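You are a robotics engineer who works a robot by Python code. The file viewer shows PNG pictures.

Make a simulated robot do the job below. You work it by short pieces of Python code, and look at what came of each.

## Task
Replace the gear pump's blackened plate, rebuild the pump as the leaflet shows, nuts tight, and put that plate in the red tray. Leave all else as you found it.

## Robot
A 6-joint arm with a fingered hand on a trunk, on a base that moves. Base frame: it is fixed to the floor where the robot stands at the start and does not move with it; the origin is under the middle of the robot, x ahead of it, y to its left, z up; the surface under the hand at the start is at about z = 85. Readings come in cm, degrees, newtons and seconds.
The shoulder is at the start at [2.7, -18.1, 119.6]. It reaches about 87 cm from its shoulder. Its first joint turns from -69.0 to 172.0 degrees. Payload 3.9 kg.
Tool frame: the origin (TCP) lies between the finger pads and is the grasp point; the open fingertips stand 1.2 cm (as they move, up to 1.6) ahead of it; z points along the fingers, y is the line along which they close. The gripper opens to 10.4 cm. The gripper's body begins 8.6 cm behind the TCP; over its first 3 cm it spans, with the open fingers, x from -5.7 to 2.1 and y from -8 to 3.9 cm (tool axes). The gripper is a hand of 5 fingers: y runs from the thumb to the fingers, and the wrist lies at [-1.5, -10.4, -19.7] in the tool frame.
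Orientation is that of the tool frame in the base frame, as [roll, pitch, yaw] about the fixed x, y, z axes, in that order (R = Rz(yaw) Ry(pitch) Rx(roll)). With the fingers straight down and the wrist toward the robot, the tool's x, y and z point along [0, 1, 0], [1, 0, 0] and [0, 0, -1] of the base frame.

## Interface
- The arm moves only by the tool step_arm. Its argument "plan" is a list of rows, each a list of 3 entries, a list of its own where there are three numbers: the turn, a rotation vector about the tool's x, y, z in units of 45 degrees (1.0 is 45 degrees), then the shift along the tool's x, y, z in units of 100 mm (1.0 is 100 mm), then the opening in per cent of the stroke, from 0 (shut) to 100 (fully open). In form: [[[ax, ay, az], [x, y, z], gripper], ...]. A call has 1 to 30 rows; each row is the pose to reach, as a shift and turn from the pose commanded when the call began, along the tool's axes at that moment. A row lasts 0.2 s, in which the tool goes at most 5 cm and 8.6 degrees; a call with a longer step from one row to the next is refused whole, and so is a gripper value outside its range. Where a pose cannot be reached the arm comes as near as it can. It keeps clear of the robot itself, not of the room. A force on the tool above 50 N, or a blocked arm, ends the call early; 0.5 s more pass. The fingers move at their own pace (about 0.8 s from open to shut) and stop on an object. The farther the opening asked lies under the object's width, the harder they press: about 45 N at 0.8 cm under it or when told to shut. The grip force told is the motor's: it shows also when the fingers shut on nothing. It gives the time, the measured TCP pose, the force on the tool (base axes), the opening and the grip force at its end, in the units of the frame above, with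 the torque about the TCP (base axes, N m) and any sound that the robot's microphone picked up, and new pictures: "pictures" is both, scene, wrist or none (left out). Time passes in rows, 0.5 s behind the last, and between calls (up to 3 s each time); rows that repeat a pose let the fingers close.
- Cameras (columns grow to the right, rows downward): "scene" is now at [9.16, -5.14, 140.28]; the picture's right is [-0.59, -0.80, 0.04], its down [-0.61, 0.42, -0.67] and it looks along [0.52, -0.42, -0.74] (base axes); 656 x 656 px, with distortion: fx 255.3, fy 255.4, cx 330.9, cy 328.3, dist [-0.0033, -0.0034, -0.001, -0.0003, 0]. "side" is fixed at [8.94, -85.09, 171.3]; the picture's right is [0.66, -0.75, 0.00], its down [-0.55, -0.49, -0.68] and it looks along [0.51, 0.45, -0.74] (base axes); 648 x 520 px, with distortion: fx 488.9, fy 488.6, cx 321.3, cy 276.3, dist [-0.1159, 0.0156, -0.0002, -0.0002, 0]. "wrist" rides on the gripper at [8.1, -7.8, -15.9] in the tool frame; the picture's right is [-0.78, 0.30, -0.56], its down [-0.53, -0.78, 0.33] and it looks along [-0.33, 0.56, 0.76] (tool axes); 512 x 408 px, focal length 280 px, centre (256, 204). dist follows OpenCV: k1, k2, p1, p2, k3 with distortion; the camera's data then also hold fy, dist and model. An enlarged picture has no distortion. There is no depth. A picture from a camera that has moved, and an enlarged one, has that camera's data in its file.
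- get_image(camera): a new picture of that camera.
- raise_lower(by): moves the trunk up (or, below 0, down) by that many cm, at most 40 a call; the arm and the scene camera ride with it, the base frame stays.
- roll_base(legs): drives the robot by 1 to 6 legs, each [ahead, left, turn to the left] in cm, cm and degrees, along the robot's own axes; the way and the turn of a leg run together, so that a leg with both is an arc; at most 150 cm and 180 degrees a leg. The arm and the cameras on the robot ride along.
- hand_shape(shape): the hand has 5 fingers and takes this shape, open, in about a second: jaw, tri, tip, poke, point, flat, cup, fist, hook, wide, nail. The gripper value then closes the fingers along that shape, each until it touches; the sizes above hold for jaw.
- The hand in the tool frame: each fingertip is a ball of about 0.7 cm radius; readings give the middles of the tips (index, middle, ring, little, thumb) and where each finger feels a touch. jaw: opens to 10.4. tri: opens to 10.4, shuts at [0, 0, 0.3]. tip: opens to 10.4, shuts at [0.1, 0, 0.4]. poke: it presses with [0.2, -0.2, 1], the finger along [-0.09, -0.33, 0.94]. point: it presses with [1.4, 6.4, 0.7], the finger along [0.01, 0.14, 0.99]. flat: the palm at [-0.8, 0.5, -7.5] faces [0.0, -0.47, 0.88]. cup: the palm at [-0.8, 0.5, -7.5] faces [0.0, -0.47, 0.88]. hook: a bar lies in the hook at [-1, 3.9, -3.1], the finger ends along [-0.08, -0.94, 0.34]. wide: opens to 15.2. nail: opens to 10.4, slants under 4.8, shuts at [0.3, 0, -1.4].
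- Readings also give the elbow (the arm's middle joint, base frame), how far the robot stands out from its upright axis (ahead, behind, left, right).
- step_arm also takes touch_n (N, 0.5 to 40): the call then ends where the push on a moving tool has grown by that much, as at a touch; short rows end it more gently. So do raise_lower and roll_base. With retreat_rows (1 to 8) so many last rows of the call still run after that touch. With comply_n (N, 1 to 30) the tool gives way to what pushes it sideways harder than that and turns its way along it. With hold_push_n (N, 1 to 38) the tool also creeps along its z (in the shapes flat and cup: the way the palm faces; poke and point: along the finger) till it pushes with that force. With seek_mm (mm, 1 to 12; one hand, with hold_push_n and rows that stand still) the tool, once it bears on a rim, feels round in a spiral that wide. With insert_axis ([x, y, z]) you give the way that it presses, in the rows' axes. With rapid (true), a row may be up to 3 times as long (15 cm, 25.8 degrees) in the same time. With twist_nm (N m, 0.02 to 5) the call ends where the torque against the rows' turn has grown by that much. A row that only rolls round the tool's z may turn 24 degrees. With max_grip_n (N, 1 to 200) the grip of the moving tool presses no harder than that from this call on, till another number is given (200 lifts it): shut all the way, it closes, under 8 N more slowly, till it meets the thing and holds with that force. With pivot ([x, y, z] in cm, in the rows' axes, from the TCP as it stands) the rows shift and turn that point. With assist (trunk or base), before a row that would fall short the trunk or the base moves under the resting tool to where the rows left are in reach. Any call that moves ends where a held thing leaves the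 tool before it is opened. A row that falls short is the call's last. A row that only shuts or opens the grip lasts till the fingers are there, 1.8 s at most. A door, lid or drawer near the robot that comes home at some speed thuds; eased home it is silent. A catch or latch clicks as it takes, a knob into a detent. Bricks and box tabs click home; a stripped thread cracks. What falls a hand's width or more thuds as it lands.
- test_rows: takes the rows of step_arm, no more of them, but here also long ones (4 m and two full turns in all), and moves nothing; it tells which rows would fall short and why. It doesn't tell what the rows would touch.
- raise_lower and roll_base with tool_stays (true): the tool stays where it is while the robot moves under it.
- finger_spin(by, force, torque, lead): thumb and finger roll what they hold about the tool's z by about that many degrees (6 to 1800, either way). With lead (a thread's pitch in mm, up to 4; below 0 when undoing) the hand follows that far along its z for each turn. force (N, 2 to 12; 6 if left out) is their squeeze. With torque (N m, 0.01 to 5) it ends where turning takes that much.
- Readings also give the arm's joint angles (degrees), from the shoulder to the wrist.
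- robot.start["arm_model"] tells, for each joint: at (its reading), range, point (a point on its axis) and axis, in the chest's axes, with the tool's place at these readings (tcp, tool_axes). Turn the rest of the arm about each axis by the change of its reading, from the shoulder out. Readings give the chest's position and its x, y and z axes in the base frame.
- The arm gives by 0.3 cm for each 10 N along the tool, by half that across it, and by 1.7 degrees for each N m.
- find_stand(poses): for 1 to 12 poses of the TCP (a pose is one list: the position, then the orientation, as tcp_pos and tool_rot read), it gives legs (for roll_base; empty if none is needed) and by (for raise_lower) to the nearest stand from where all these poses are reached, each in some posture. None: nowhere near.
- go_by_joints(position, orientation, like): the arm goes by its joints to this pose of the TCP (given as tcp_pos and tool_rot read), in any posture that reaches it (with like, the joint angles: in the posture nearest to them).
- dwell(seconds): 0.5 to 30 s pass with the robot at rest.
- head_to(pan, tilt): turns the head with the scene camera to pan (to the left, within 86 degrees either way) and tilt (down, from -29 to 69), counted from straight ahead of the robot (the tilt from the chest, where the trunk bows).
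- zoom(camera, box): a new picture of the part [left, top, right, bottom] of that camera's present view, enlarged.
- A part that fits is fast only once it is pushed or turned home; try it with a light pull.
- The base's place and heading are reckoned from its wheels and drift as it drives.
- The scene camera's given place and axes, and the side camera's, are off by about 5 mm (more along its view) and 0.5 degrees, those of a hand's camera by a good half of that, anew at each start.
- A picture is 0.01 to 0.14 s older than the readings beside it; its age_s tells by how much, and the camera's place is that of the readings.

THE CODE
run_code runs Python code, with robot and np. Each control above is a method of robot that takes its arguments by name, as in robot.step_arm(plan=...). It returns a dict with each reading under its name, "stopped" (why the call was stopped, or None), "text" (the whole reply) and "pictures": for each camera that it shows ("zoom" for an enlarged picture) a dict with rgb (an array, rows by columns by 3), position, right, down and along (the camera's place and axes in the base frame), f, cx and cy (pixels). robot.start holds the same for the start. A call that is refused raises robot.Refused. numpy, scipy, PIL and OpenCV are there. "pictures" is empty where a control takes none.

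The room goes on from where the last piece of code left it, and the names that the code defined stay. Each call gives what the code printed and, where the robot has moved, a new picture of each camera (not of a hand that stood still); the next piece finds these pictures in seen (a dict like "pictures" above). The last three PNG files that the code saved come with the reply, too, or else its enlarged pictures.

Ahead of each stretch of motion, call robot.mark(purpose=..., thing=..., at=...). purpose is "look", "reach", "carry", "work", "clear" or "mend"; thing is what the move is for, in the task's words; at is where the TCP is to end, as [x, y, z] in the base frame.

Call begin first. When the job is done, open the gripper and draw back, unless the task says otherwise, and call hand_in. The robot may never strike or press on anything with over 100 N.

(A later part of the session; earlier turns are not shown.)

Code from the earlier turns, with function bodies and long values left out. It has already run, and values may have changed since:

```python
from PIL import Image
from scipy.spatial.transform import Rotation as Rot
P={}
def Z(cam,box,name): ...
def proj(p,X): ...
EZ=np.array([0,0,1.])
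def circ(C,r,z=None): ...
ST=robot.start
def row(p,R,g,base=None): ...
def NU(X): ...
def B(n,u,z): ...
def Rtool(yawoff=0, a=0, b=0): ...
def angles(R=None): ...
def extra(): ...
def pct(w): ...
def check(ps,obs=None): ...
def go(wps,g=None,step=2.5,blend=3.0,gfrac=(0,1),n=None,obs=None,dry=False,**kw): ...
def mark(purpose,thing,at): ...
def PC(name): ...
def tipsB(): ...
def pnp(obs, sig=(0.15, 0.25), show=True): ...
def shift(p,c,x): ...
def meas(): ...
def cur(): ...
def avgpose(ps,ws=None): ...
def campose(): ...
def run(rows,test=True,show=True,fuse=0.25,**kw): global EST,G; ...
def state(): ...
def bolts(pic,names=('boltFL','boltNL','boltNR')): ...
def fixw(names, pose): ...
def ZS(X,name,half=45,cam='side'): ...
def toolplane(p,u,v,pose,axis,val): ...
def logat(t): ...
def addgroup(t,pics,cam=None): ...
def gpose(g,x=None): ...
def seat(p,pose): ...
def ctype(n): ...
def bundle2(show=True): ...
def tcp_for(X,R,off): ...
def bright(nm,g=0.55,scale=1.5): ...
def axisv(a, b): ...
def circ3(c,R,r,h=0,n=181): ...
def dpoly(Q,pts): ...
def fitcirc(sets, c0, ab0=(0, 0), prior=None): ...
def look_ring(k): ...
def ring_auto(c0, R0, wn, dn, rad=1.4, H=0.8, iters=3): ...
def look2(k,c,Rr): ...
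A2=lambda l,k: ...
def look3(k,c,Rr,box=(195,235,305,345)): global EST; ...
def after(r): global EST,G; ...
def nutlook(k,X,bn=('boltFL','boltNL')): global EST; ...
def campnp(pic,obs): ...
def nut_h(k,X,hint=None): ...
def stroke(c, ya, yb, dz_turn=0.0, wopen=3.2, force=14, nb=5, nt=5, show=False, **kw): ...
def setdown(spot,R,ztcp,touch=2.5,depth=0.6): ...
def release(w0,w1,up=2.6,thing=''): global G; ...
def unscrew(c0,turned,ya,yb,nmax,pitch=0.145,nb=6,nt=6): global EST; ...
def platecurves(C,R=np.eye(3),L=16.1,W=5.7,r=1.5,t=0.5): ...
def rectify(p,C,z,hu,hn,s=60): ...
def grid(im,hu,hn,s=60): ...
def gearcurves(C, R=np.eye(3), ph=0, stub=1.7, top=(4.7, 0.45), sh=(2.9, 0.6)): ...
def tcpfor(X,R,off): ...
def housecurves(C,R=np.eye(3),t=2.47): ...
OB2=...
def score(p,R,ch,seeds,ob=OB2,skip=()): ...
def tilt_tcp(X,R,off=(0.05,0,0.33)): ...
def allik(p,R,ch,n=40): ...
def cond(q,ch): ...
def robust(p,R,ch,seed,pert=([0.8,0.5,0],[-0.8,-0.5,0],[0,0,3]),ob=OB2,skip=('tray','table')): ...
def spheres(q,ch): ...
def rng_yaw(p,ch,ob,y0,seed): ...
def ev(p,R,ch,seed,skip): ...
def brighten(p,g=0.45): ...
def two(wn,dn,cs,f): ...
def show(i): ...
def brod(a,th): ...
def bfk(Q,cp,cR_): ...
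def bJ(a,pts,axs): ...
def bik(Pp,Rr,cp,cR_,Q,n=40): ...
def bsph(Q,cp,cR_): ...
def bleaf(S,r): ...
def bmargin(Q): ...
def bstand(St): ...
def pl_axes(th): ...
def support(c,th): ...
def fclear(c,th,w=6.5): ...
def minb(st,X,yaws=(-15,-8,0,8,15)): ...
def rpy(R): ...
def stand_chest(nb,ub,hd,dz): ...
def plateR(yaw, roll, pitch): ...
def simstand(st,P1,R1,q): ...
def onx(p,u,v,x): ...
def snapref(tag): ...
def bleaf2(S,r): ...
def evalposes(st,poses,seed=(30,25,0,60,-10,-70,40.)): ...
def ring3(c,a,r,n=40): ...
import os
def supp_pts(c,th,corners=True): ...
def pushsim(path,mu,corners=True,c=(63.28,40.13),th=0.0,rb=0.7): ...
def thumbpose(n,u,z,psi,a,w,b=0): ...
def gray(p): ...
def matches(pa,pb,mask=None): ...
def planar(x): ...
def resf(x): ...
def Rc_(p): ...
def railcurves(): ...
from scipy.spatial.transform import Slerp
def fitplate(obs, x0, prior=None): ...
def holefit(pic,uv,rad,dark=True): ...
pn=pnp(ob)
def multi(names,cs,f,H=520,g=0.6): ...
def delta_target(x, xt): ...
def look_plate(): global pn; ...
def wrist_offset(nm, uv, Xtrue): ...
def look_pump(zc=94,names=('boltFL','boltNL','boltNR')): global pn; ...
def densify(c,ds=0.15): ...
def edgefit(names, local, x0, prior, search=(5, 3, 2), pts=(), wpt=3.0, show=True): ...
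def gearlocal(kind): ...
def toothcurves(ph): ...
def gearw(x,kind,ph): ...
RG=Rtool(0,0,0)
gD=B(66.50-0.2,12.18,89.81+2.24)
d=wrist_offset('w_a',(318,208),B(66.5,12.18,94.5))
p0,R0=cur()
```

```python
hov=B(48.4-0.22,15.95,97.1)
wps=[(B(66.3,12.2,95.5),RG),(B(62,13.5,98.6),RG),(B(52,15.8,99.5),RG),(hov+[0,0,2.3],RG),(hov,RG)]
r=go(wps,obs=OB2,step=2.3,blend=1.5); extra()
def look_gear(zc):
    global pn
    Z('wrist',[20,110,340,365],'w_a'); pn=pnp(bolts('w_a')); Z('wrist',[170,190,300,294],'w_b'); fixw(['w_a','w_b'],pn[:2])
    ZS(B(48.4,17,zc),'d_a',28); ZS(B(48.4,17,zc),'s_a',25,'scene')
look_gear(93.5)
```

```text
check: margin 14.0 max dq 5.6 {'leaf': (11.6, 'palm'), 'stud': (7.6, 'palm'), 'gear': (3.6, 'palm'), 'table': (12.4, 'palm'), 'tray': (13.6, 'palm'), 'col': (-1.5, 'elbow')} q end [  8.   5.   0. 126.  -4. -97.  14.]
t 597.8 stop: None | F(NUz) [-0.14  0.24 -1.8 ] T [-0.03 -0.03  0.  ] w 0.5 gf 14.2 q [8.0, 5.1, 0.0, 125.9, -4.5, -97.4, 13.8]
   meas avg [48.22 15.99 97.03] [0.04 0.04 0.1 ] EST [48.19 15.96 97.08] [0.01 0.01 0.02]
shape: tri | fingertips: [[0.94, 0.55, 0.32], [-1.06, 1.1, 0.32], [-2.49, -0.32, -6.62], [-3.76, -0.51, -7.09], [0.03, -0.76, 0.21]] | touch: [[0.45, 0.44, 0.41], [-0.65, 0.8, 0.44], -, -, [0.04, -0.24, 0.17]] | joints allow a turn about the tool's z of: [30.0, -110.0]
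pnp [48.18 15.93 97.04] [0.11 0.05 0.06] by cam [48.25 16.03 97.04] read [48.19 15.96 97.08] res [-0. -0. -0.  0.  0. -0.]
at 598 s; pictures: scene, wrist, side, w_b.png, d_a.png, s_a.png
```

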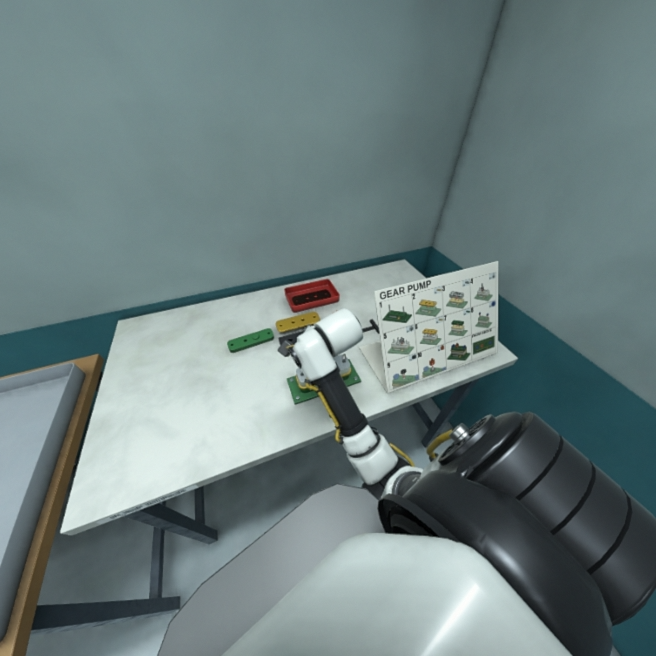

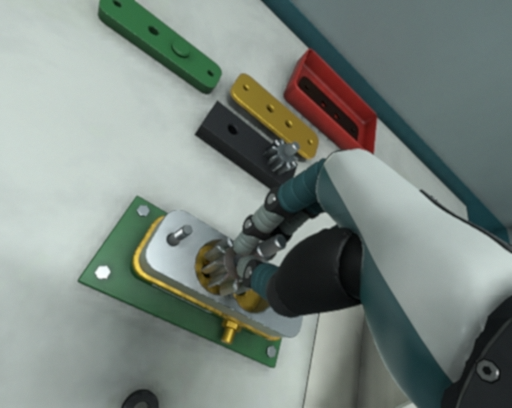

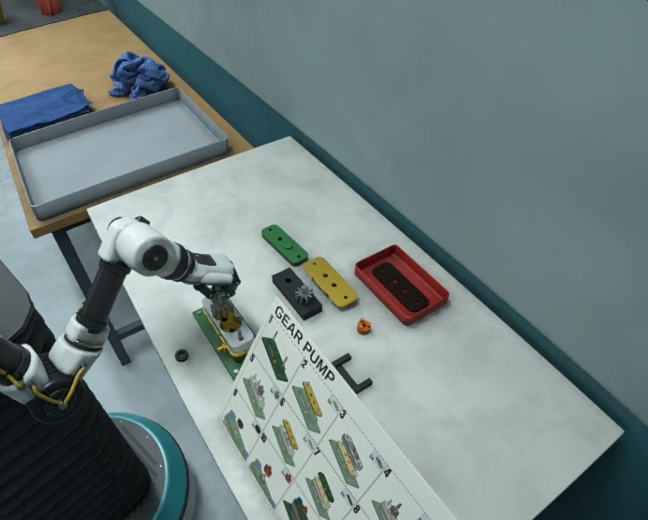

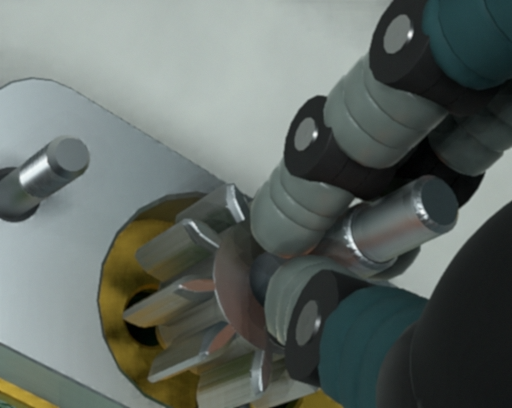

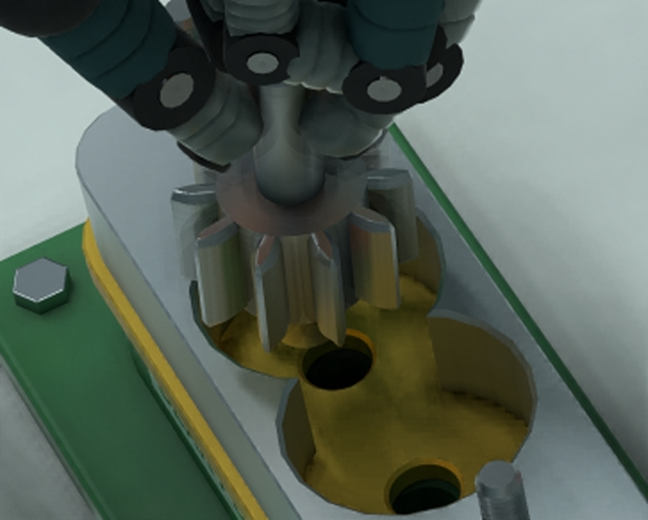

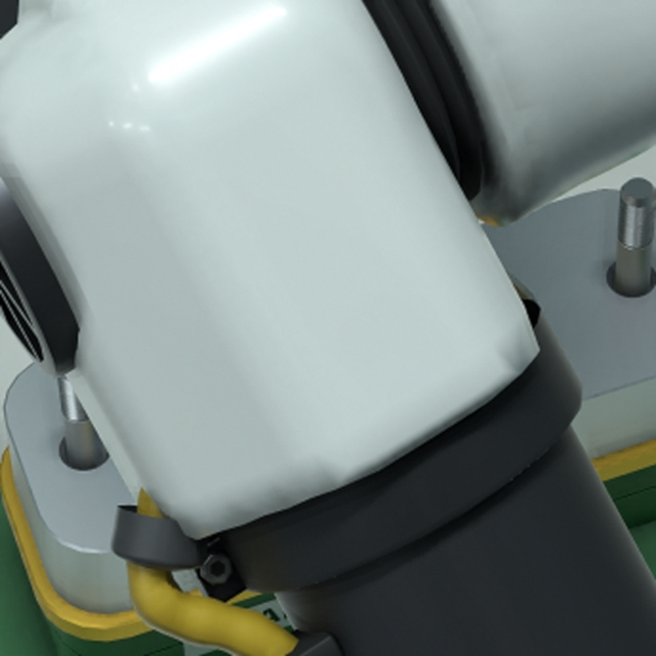

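```python
def toothpt(k,z,ph=0,r=2.05):
    a=np.radians(ph+36*k); return (r*np.sin(a),r*np.cos(a),z)
def fitgear(fixed,teeth,x0,prior=np.array([0,0,0,0,0.05,0.05])):
    # teeth: (pic, z, (u,v)); each is matched to the nearest tooth
    x=np.array(x0,float)
    for it in range(3):
        ob=list(fixed)
        for pic,z,uv in teeth:
            c=[toothpt(k,z) for k in range(10)]; d=[np.linalg.norm(proj(PC(pic),B(*x[:3])+plateR(*x[3:])@B(*L))[0]-uv) for L in c]
            ob.append((pic,c[int(np.argmin(d))],uv))
        x,res=fitplate(ob,x,prior)
    print('gear',np.round(x,2),'rms',np.round(np.sqrt(np.mean(res[:-6]**2)),1),res[:-6]); return x
fixed=[('w_b',(0,0,4.83),(438,201)),('d_a',(0,0,0),(292,182))]
teeth=[('d_a',-0.15,(262,262)),('d_a',-2.3,(270,350)),('d_a',-0.15,(329,258)),('d_a',-2.3,(338,343)),('d_a',-0.15,(388,228)),('d_a',-2.3,(392,307)),('d_a',-0.15,(203,242)),('d_a',-2.3,(212,325)),
       ('w_b',-0.15,(182,287)),('w_b',-2.3,(124,317)),('w_b',-0.15,(186,222)),('w_b',-2.3,(137,253)),('w_b',-0.15,(205,350)),('w_b',-2.3,(150,378))]
x=fitgear(fixed,teeth,[48.4,15.98,94.8,-10,0,0])
def gearall(x,kind): return gearw(x,kind,0)+[B(*x[:3])+circ([0,0,-3.9],0.55)@plateR(*x[3:]).T]
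cs=gearall(x,'drive')+[circ(B(48.40,15.98,91.92),2.27),circ(B(48.40,15.98,89.47),0.71)]
multi(['w_b','d_a'],cs,'b_ov.png',H=780)
print('stub end',NU(B(*x[:3])+plateR(*x[3:])@B(0,0,-3.9)),'gear bottom',NU(B(*x[:3])+plateR(*x[3:])@B(0,0,-2.35)))
```

```text
gear [48.38 16.11 94.84 -5.58 -5.05  1.62] rms 2.5 [ 0.5 -2.5 -0.1 -3.2 -2.9  5.8 -1.7 -1.   3.2  3.8  2.3 -0.1  1.4 -1.8  4.6  0.2 -4.1 -0.3 -3.  -2.1 -5.1 -0.3  1.6 -1.3  1.3 -0.6 -0.2  1.1  0.5
  3.   1.5 -0.6]
stub end [48.03 16.18 90.96] gear bottom [48.17 16.15 92.5 ]
at 598 s; pictures: b_ov.png
```

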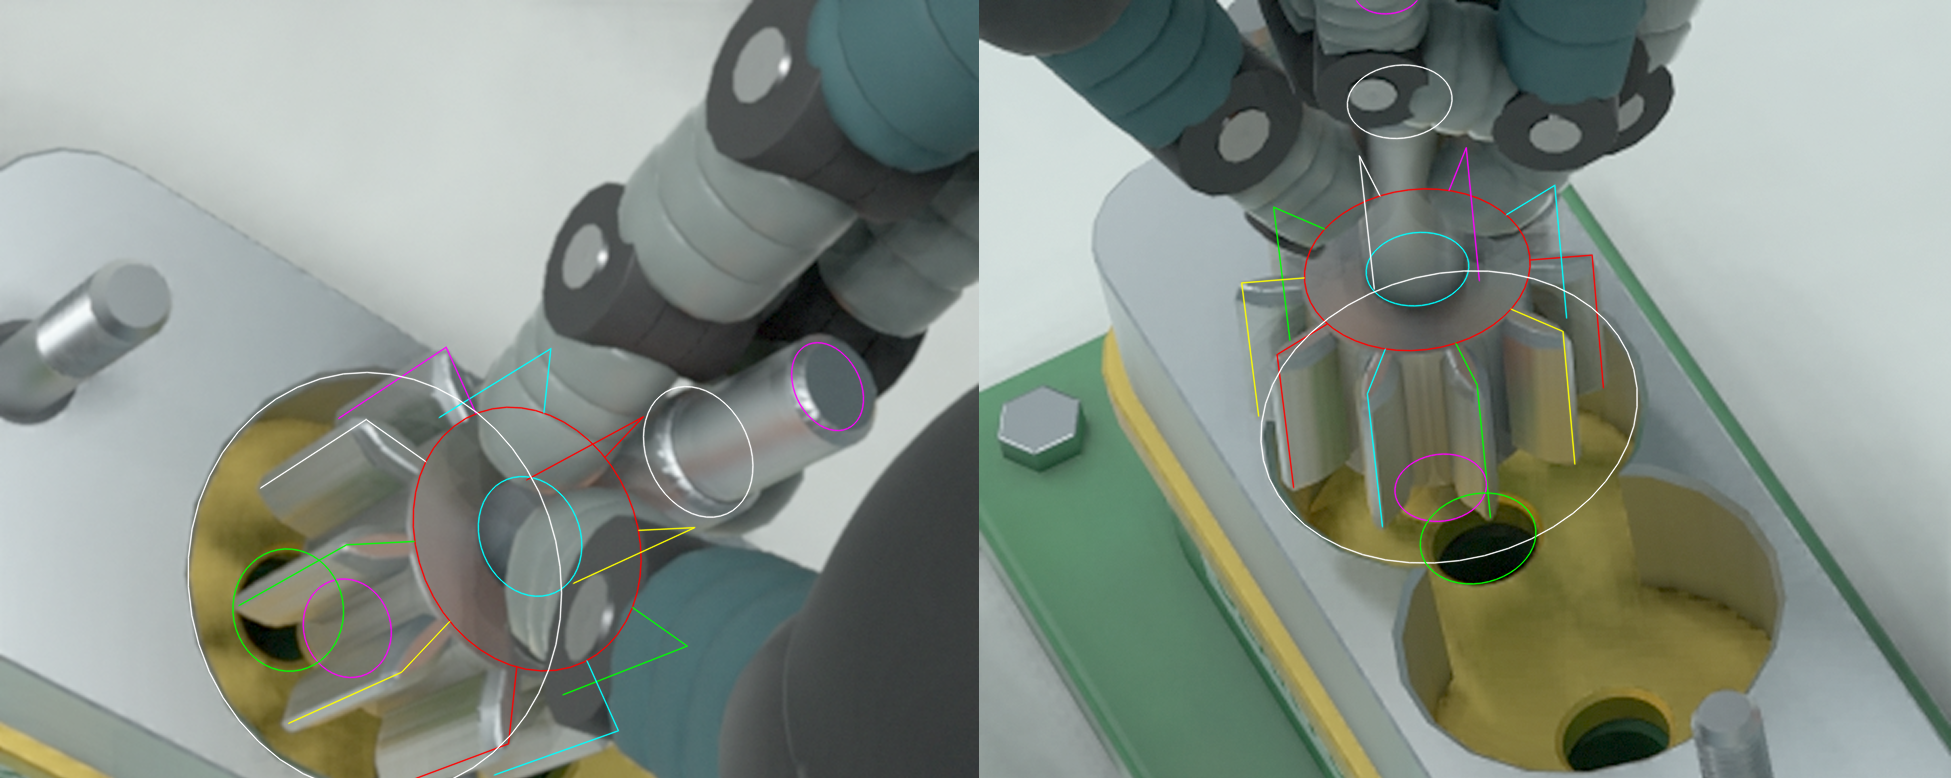

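```python
t1=delta_target(x,[48.40,15.99,94.65,x[3],0,0]); print(NU(t1[0]),angles(t1[1]))
p0,R0=cur(); sl=Slerp([0,1],Rot.from_matrix([R0,t1[1]]))
rows=[row(p0+(t1[0]-p0)*t,sl(t).as_matrix(),0) for t in (0.3,0.75,1)]+[row(t1[0]-[0,0,dz],t1[1],0) for dz in (0.15,0.35,0.6,0.85,1.0)]
r=run(rows,touch_n=3); extra(); look_gear(92.5)
xe=np.array([48.40,15.99,93.65,x[3],0,0])
multi(['w_b','d_a'],gearall(xe,'drive')+[circ(B(48.40,15.98,91.92),2.27),circ(B(48.40,15.98,89.47),0.71)],'b_ov.png',H=780); os.remove('s_a.png'); os.remove('w_a.png')
```

```text
[48.01 15.89 96.86] [-0.01 -1.11  5.21]
t 600.4 stop: None | F(NUz) [ 0.22  0.05 -3.  ] T [-0.01  0.02  0.  ] w 0.42 gf 13.5 q [2.2, 4.7, 0.0, 127.3, -5.4, -87.6, 15.0]
   meas avg [48.1  15.86 95.7 ] [ 0.11 -1.29  5.42] EST [48.01 15.89 95.86] [-0.01 -1.11  5.21]
shape: tri | fingertips: [[0.94, 0.55, 0.32], [-1.06, 1.1, 0.32], [-2.49, -0.32, -6.62], [-3.76, -0.51, -7.09], [0.03, -0.76, 0.21]] | touch: [[0.47, 0.42, 0.32], [-0.61, 0.76, 0.5], -, -, [-0.01, -0.3, 0.37]] | joints allow a turn about the tool's z of: [10.0, -110.0]
pnp [48.02 15.83 95.75] [-0.04 -1.29  5.26] by cam [48.12 15.86 95.7 ] read [48.01 15.89 95.86] res [-0.02 -0.01  0.01 -0.    0.    0.01]
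at 600 s; pictures: scene, wrist, side, b_ov.png
```

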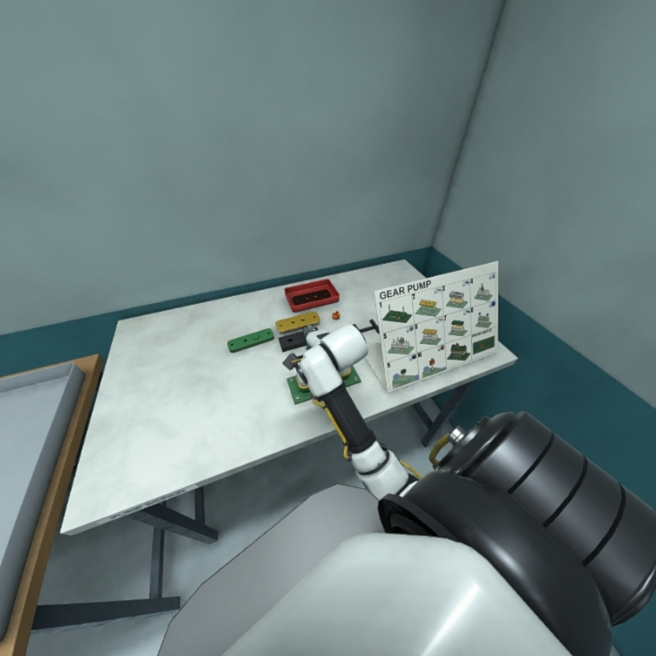

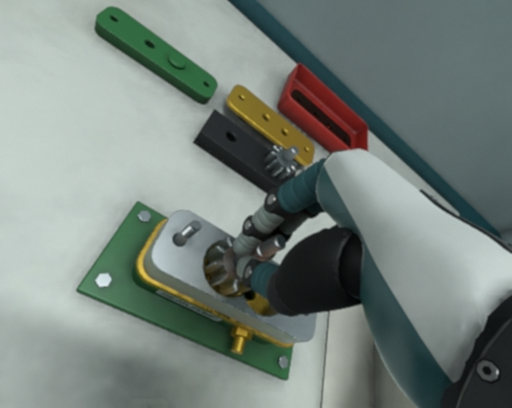

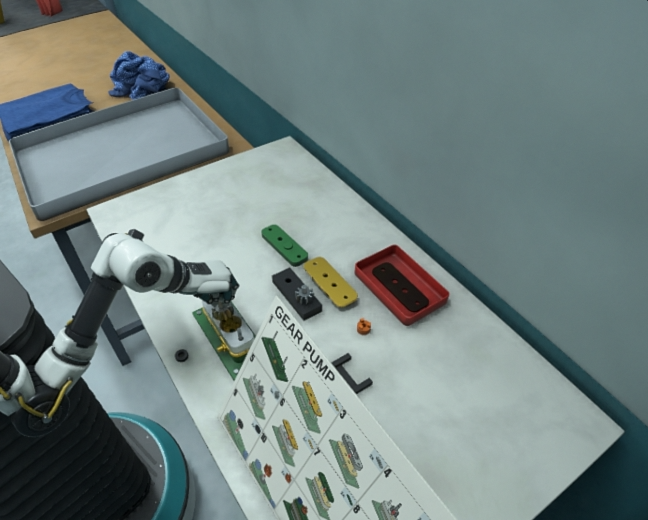

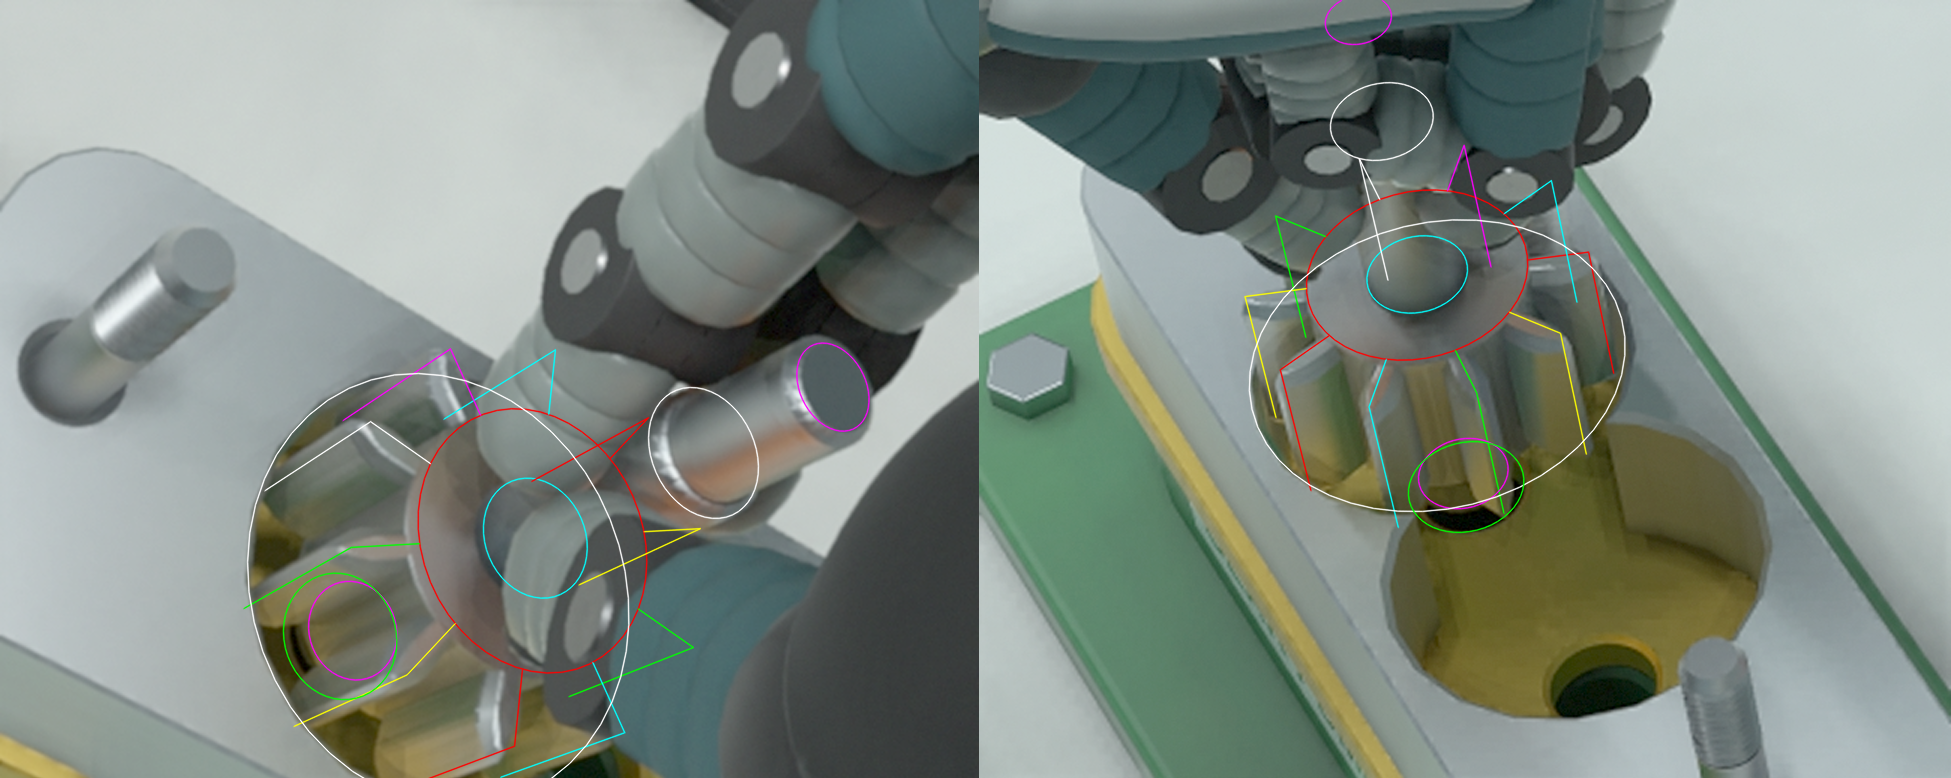

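```python
p0,R0=cur()
r=run([row(p0+B(0,0.02,-dz),R0,0) for dz in (0.1,0.25,0.45,0.7,1.0,1.3,1.55,1.72,1.85)],comply_n=2,touch_n=4); extra(); look_gear(92.5)
xe=np.array([48.40,15.99,91.87,x[3],0,0])
multi(['w_b','d_a'],gearw(xe,'drive',0),'b_ov.png',H=780); os.remove('s_a.png'); os.remove('w_a.png')
```

```text
t 601.7 stop: stopped in row 4: the force on the tool changed by as much as was asked; the commanded pose now lies on the row's line, as far along as the tool got | F(NUz) [-0.08  1.26  0.6 ] T [-0.02  0.03 -0.03] w 0.17 gf 13.6 q [2.1, 4.9, 0.0, 127.3, -5.3, -87.5, 15.1]
   meas avg [48.09 15.86 95.71] [ 0.09 -1.3   5.54] EST [48.09 15.86 95.71] [ 0.09 -1.3   5.54]
shape: tri | fingertips: [[0.79, 0.15, 0.07], [-0.98, 0.23, 0.02], [-2.49, -0.32, -6.62], [-3.76, -0.51, -7.09], [-0.02, 0.59, -0.2]] | joints allow a turn about the tool's z of: [10.0, -110.0] | stopped in row 4: the force on the tool changed by as much as was asked; the commanded pose now lies on the row's line, as far along as the tool got
pnp [47.98 15.87 95.83] [-0.   -1.26  5.41] by cam [48.15 15.81 95.7 ] read [48.09 15.86 95.71] res [-0.01 -0.01  0.01  0.    0.    0.01]
at 602 s; pictures: scene, wrist, side, b_ov.png
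```

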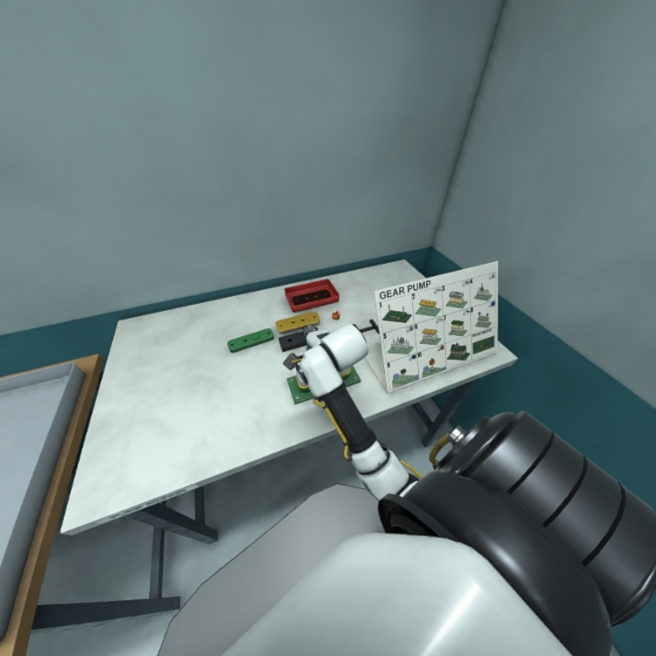

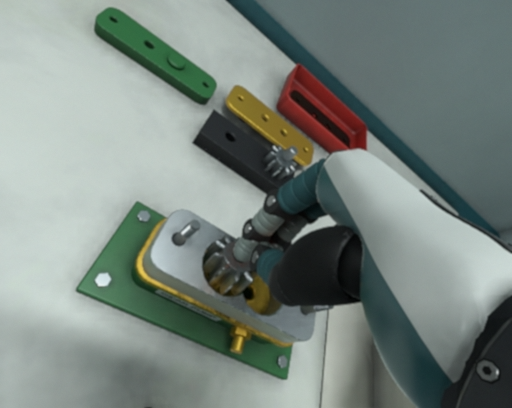

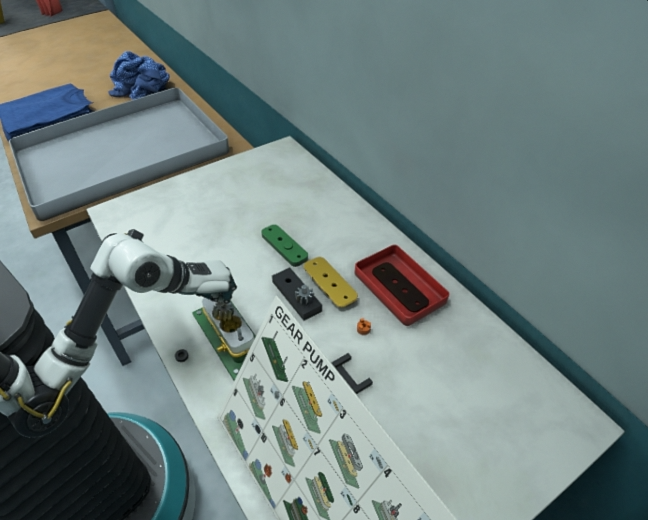

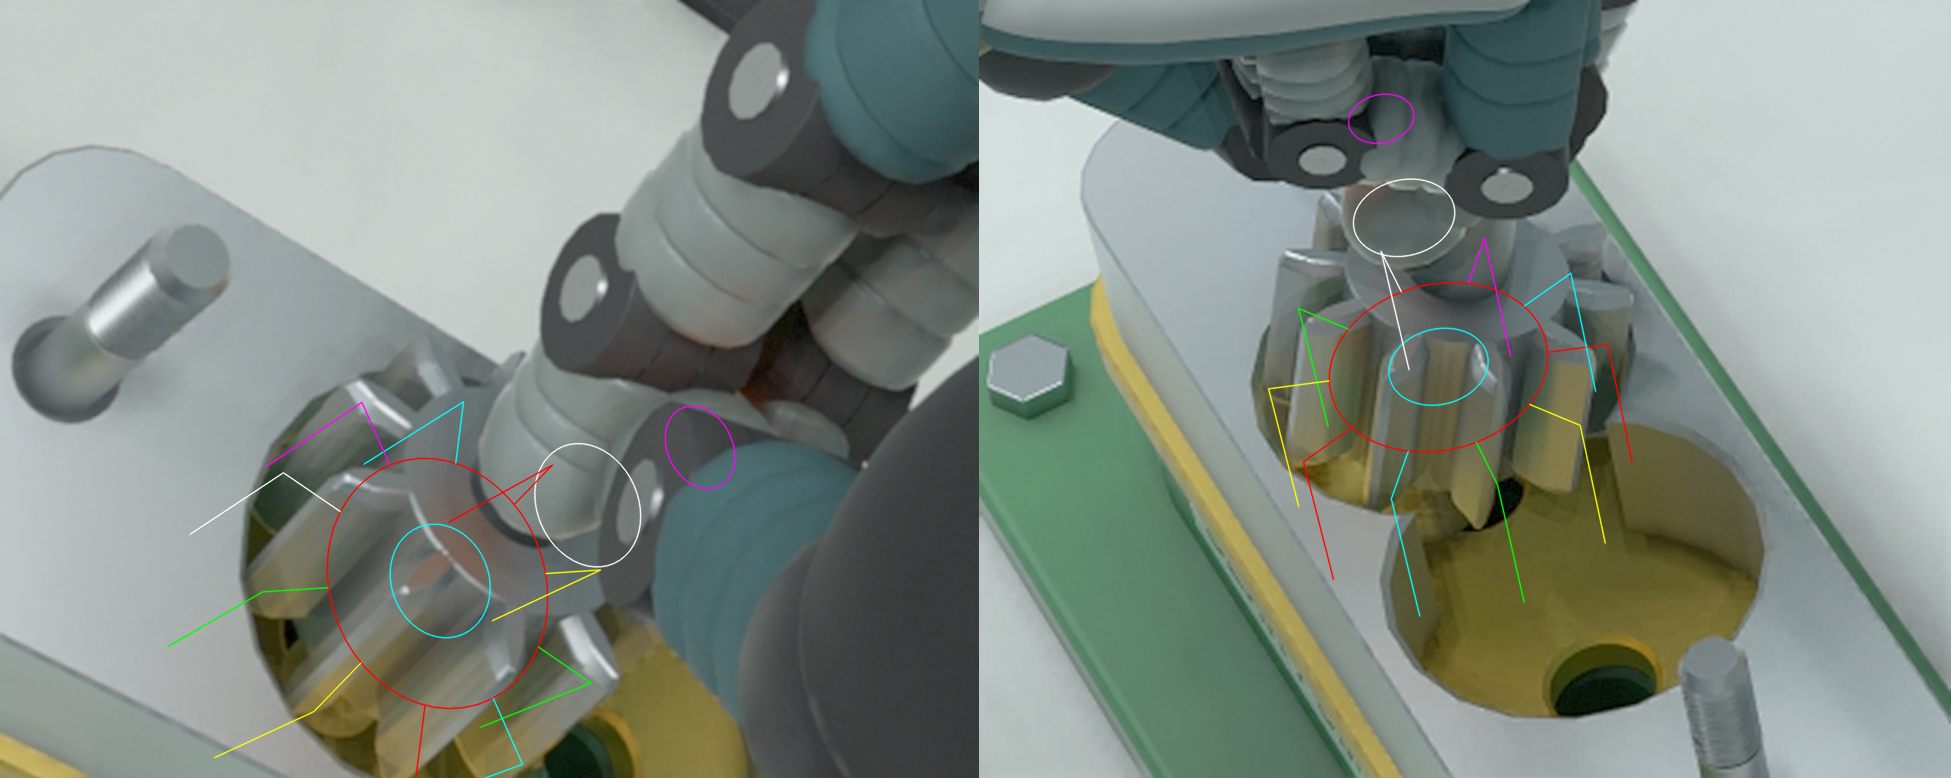

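```python
print(ST['text'])
ZS(B(49.5,16.5,95),'d_a',36); Z('wrist',[170,160,340,296],'w_b'); fixw(['w_b'],pn[:2]); ZS(B(49.5,16.5,95),'s_a',40,'scene')
for nm in ('d_a','w_b'): Image.fromarray(brighten(P[nm],0.6)['rgb']).resize((1150,920),Image.LANCZOS).save(nm+'.png')
```

```text
t: 601.7
tcp_pos: [42.35, -27.69, 95.73]
tool_rot: [174.4, -1.3, 75.3]
ft_force: [-0.4, -1.2, 0.6]
torque: [-0.03, -0.02, -0.03]
grip_width: 0.17
grip_force: 13.6
shape: tri
fingertips: [[0.79, 0.15, 0.07], [-0.98, 0.23, 0.02], [-2.49, -0.32, -6.62], [-3.76, -0.51, -7.09], [-0.02, 0.59, -0.2]]
joint angles: [2.1, 4.9, 0.0, 127.3, -5.3, -87.5, 15.1]
elbow: [4.67, -21.44, 97.04]
joints allow a turn about the tool's z of: [10.0, -110.0]
trunk travel left (down, up): [-40.1, 5.7]
robot x, y, heading: [-0.66, -0.47, 0.1]
stands out: [46.7, 28.7, 28.4, 33.8]
chest position: [-2.99, -0.77, 129.72]
chest axes: [[1.0, 0.0008, -0.0095], [-0.0008, 1.0, 0.0023], [0.0095, -0.0022, 1.0]]
head pan, tilt: [-36.5, 44.5]
stopped in row 4: the force on the tool changed by as much as was asked; the commanded pose now lies on the row's line, as far along as the tool got
at 602 s; pictures: s_a.png, d_a.png, w_b.png
```

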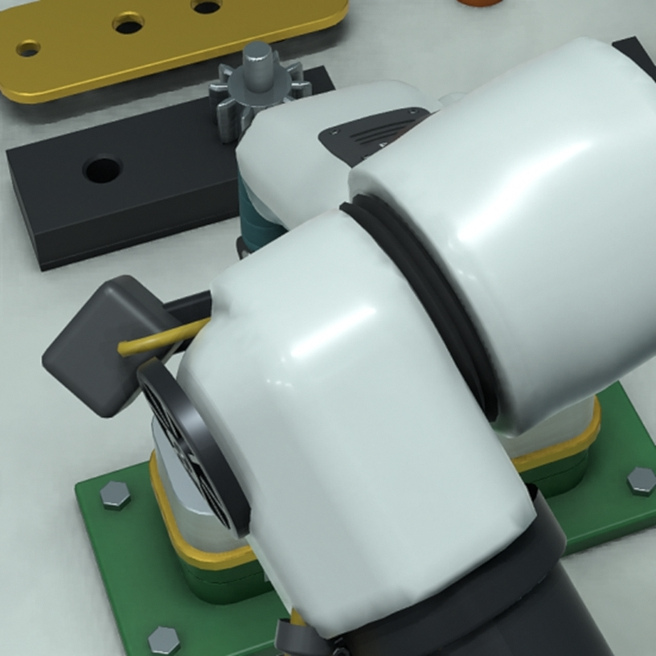

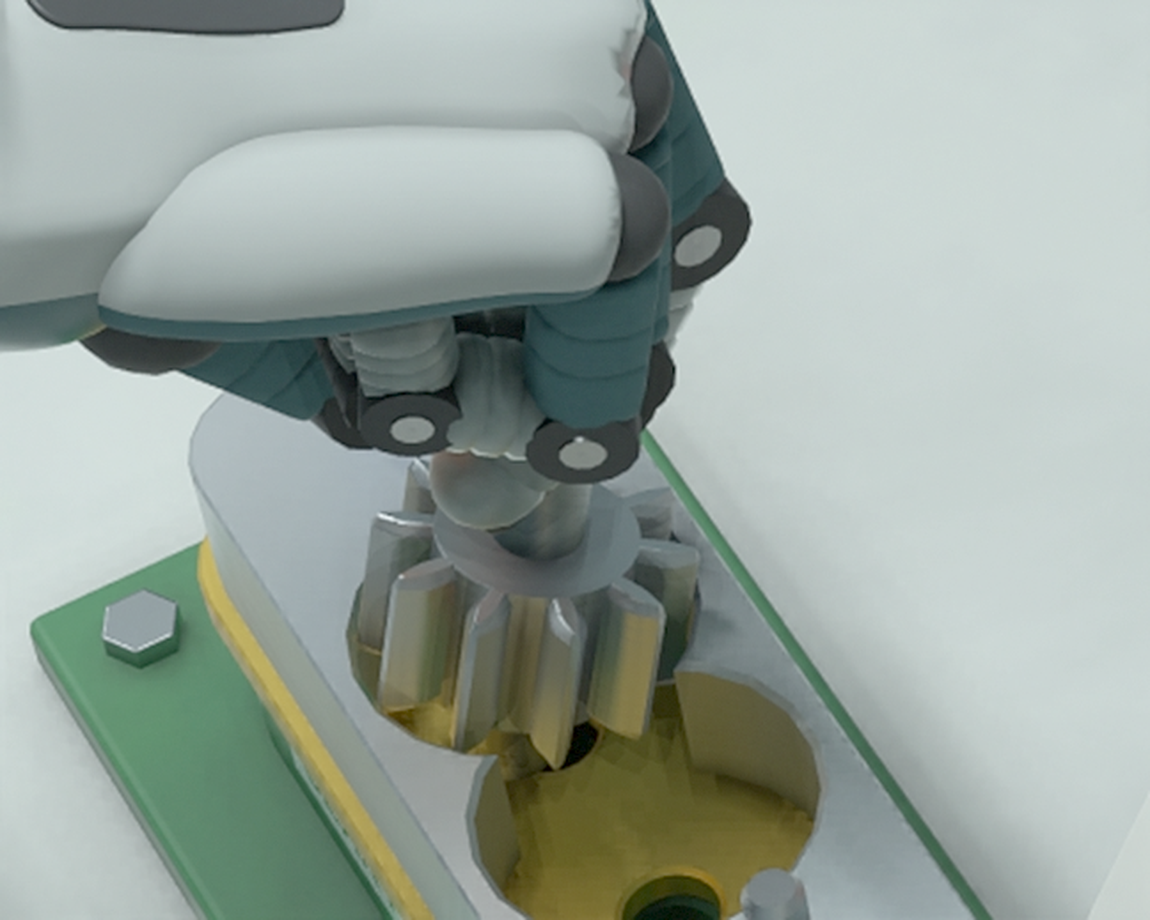

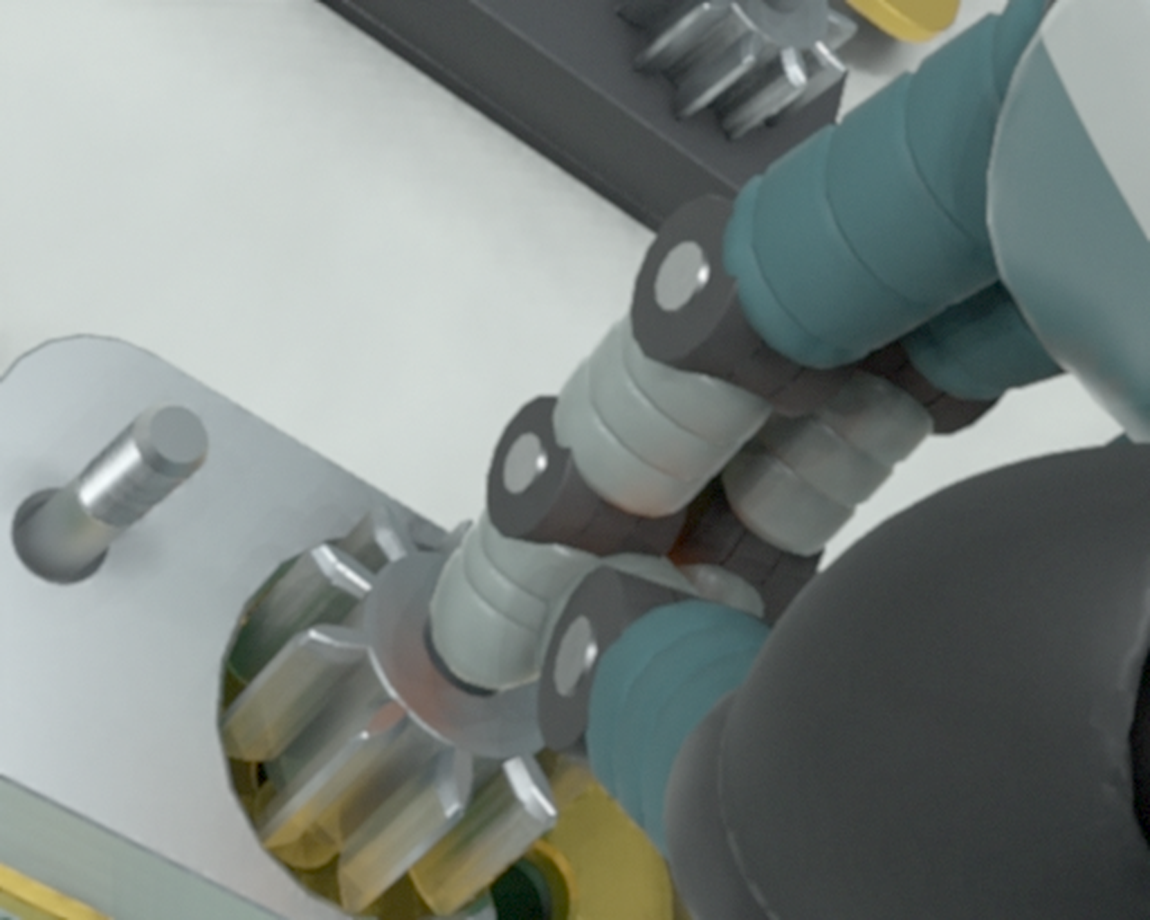

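```python
kd=1150/648; kw=1150/512
fixed=[('d_a',(0,0,0),np.array((537,537))/kd)]
teeth=[('d_a',-0.15,np.array(p)/kd) for p in ((378,515),(398,582),(480,625),(570,630),(658,610),(697,550))]+[('d_a',-2.3,np.array(p)/kd) for p in ((382,705),(456,748),(555,768),(643,738))]
teeth+=[('w_b',-0.15,np.array(p)/kw) for p in ((315,552),(310,635),(365,737),(455,812),(553,818))]+[('w_b',-2.3,np.array(p)/kw) for p in ((225,735),(262,838),(345,905))]
best=None
for ph in (-12,-3,6,15):
    x=fitgear(fixed,teeth,[49.0,16.05,93.5,ph,-19,0])
```

```text
gear [ 48.93  15.95  93.38 -13.37 -15.45   7.57] rms 2.2 [-0.2 -4.6 -0.6  2.7 -0.  -0.2 -4.   1.3  1.2  4.7 -0.9  0.2 -2.2  3.   1.1  1.4  1.   2.9  0.6 -2.4 -2.1 -1.6  2.4 -2.7 -0.9 -0.9 -2.1 -0.8  1.1
 -2.9  0.4 -2.6 -3.7  1.4  0.8 -0.3  5.  -0.8]
gear [ 48.93  15.95  93.38 -13.37 -15.45   7.57] rms 2.2 [-0.2 -4.6 -0.6  2.7 -0.  -0.2 -4.   1.3  1.2  4.7 -0.9  0.2 -2.2  3.   1.1  1.4  1.   2.9  0.6 -2.4 -2.1 -1.6  2.4 -2.7 -0.9 -0.9 -2.1 -0.8  1.1
 -2.9  0.4 -2.6 -3.7  1.4  0.8 -0.3  5.  -0.8]
gear [ 48.98  16.05  93.17  19.47 -23.99  -1.01] rms 5.9 [  5.    2.9   5.9   2.    2.6  -4.3  -4.5  -1.6  -0.2   7.2  -1.   10.2  -8.7 -11.6  -3.5   2.1  -6.5   5.   -7.9   5.1  14.8 -12.    2.2   1.3
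  -2.1  -2.6  -4.   -6.4  -0.4  -8.3   0.2  -4.5  -2.1   7.7   1.7   3.3   6.3   3.5]
gear [ 48.93  15.95  93.38  24.14 -16.87  -3.23] rms 2.2 [-0.2 -4.6 -0.6  2.7 -0.  -0.2 -4.   1.3  1.2  4.7 -0.9  0.2 -2.2  3.   1.1  1.4  1.   2.9  0.6 -2.4 -2.1 -1.6  2.4 -2.7 -0.9 -0.9 -2.1 -0.8  1.1
 -2.9  0.4 -2.6 -3.7  1.4  0.8 -0.3  5.  -0.8]
at 602 s; pictures: none, as the robot has not moved
```

```python
x=fitgear(fixed,teeth,[49.0,16.05,93.5,-12,-19,0])
Rg_=plateR(*x[3:]); ax=Rg_@EZ; C=B(*x[:3]); print('axis',NU(ax),'tilt',np.degrees(np.arccos(ax[2])))
pt,Rt=pn[:2]
for h in (-3.9,-2.35,0,1,2,2.85,4.8): print(h,NU(C+ax*h),'tool',np.round(Rt.T@(C+ax*h-pt),2))
multi(['w_b','d_a'],gearall(x,'drive')+[circ(B(48.40,15.98,91.92),2.27),circ(B(48.40,15.98,89.47),0.71)],'b_ov.png',H=780)
```

```text
gear [ 48.93  15.95  93.38 -13.37 -15.45   7.57] rms 2.2 [-0.2 -4.6 -0.6  2.7 -0.  -0.2 -4.   1.3  1.2  4.7 -0.9  0.2 -2.2  3.   1.1  1.4  1.   2.9  0.6 -2.4 -2.1 -1.6  2.4 -2.7 -0.9 -0.9 -2.1 -0.8  1.1
 -2.9  0.4 -2.6 -3.7  1.4  0.8 -0.3  5.  -0.8]
axis [ 0.29 -0.07  0.96] tilt 17.162723991384205
-3.9 [47.81 16.21 89.66] tool [-0.47 -0.76  6.12]
-2.35 [48.25 16.11 91.14] tool [-0.34 -0.17  4.69]
0 [48.93 15.95 93.38] tool [-0.13  0.71  2.52]
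1 [49.21 15.88 94.34] tool [-0.04  1.09  1.6 ]
2 [49.5  15.81 95.29] tool [0.04 1.46 0.68]
2.85 [49.75 15.76 96.1 ] tool [ 0.12  1.78 -0.1 ]
4.8 [50.31 15.63 97.97] tool [ 0.29  2.51 -1.9 ]
at 602 s; pictures: b_ov.png
```

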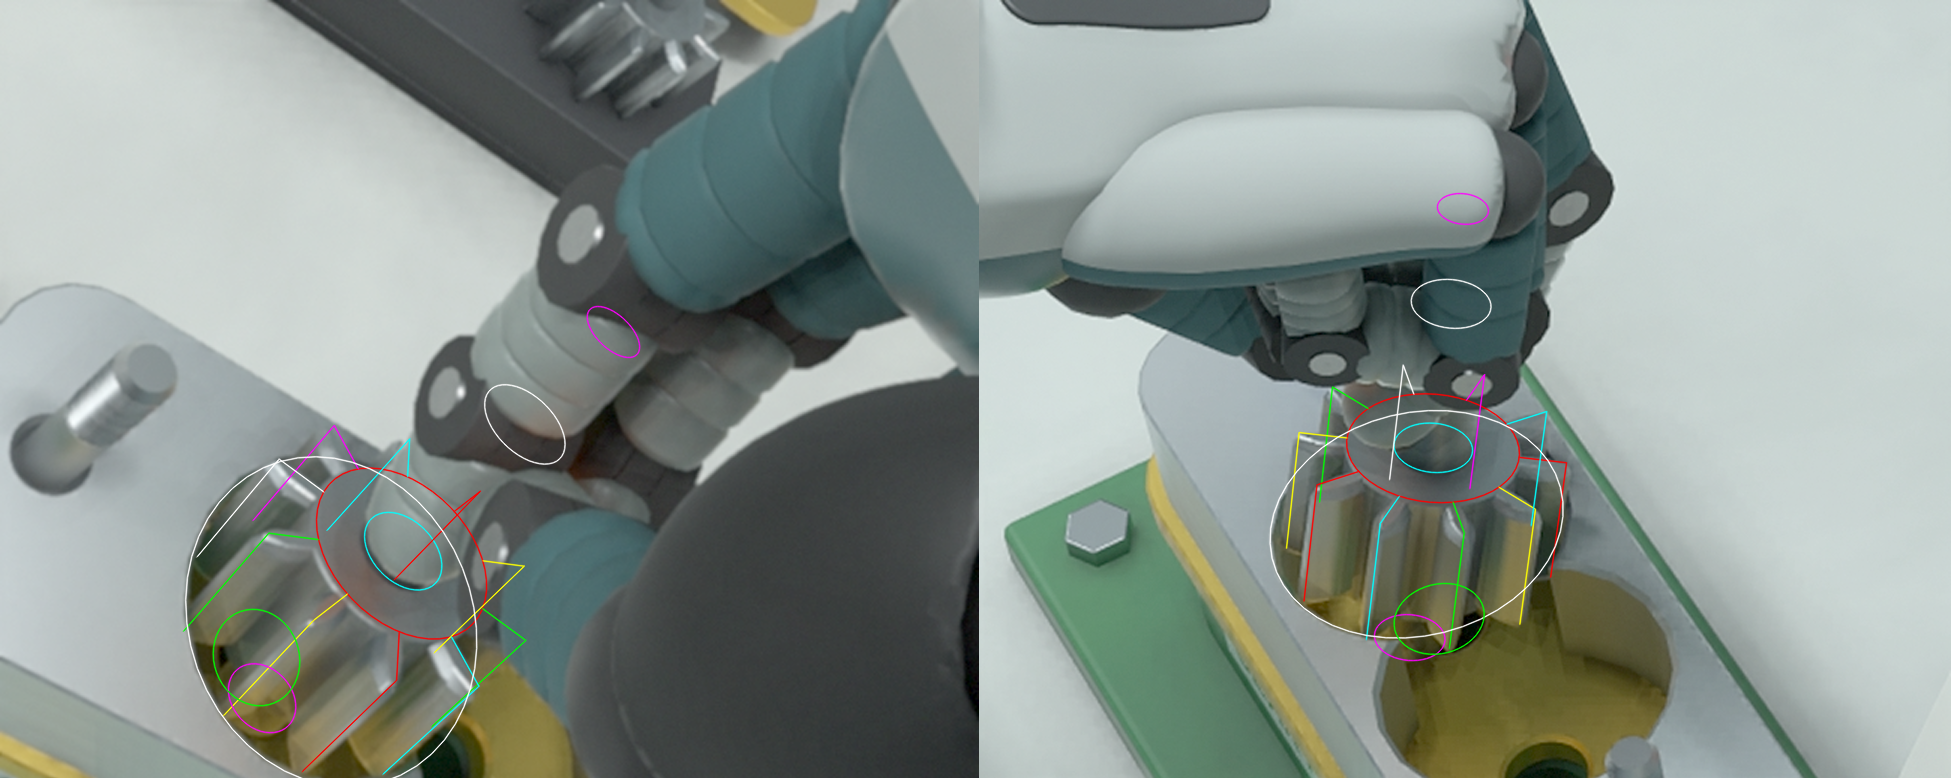

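```python
Cg=C+ax*2.2; RG2=Rtool(0,0,-3)
gG=tcpfor(Cg,RG2,[0,0.2,0.33]); print(NU(Cg),NU(gG))
mark('mend','drive gear',gG)
p0,R0=cur(); G=0
top=gG+ax*4.3
P_=[(p0+B(-0.25,0,0.3),R0,0),(p0+B(-0.55,0,1.2),R0,0),(p0+B(-0.6,0,2.6),Rtool(0,-1,3),0),(p0+B(-0.2,0,3.9),Rtool(0,-0.5,1),pct(1.5)),(p0+B(0.8,-0.1,4.5),Rtool(0,0,-1),pct(3.2)),(top+B(-0.5,0,0.3),RG2,pct(3.2)),(top+B(-0.3,0,-0.2),RG2,pct(3.2))]
P_+=[(gG+ax*s+B(-0.07*s,0,0),RG2,pct(3.2)) for s in (3.1,2.0,1.0,0.35,0)]
check([(p,R) for p,R,g in P_],OB2); print([NU(p).tolist() for p,R,g in P_])
r=run([row(*t) for t in P_],max_grip_n=30); extra()
Z('wrist',[20,110,340,365],'w_a'); pn=pnp(bolts('w_a')); Z('wrist',[170,160,340,296],'w_b'); fixw(['w_a','w_b'],pn[:2]); ZS(B(49.5,16.5,95),'d_a',36)
multi(['w_b','d_a'],gearall(x,'drive'),'b_ov.png',H=780); os.remove('w_a.png')
```

```text
[49.56 15.8  95.48] [49.38 15.8  95.82]
check: margin 9.6 max dq 6.4 {'leaf': (11.5, 'palm'), 'stud': (6.5, 'palm'), 'gear': (9.9, 'palm'), 'table': (14.3, 'palm'), 'tray': (27.9, 'palm'), 'col': (-1.7, 'elbow')} q end [ 11.   6.   0. 120.  -3. -98.  14.]
[[47.83938411277641, 15.85821492464154, 96.01267264733626], [47.5393841127764, 15.858214924641544, 96.91267264733627], [47.489384112776406, 15.858214924641544, 98.31267264733626], [47.889384112776405, 15.85821492464154, 99.61267264733627], [48.88938411277641, 15.75821492464154, 100.21267264733626], [50.11238973635254, 15.512070190596376, 100.23195199438557], [50.31238973635254, 15.512070190596372, 99.73195199438557], [50.05054585216739, 15.592520122067816, 98.78538734114254], [49.81143895833099, 15.6662658925833, 97.73436974233641], [49.59406905484336, 15.733307502142832, 96.77889919796722], [49.45277861757639, 15.776884548356533, 96.15784334412723], [49.37669915135573, 15.800349111702365, 95.82342865359801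]]
t 602.8 stop: stopped in row 3: the held thing left the tool; the commanded pose is now the measured one | F(NUz) [ 0.01 -0.73  0.4 ] T [-0.02 -0.04  0.01] w 0.02 gf 30.2 q [2.2, 4.6, 0.0, 128.6, -5.5, -89.0, 14.9]
   meas avg [47.62 15.83 96.3 ] [ 0.11 -1.35  5.44] EST [47.62 15.83 96.3 ] [ 0.11 -1.35  5.44]
shape: tri | fingertips: [[0.83, -0.34, 0.06], [-0.99, -0.47, -0.28], [-2.49, -0.32, -6.62], [-3.76, -0.51, -7.09], [0.25, 1.28, -0.65]] | joints allow a turn about the tool's z of: [10.0, -110.0] | stopped in row 3: the held thing left the tool; the commanded pose is now the measured one
pnp [47.63 15.82 96.32] [ 0.19 -1.32  5.38] by cam [47.68 15.85 96.34] read [47.62 15.83 96.3 ] res [ 0.   -0.   -0.    0.01 -0.   -0.  ]
at 603 s; pictures: scene, wrist, side, b_ov.png
```

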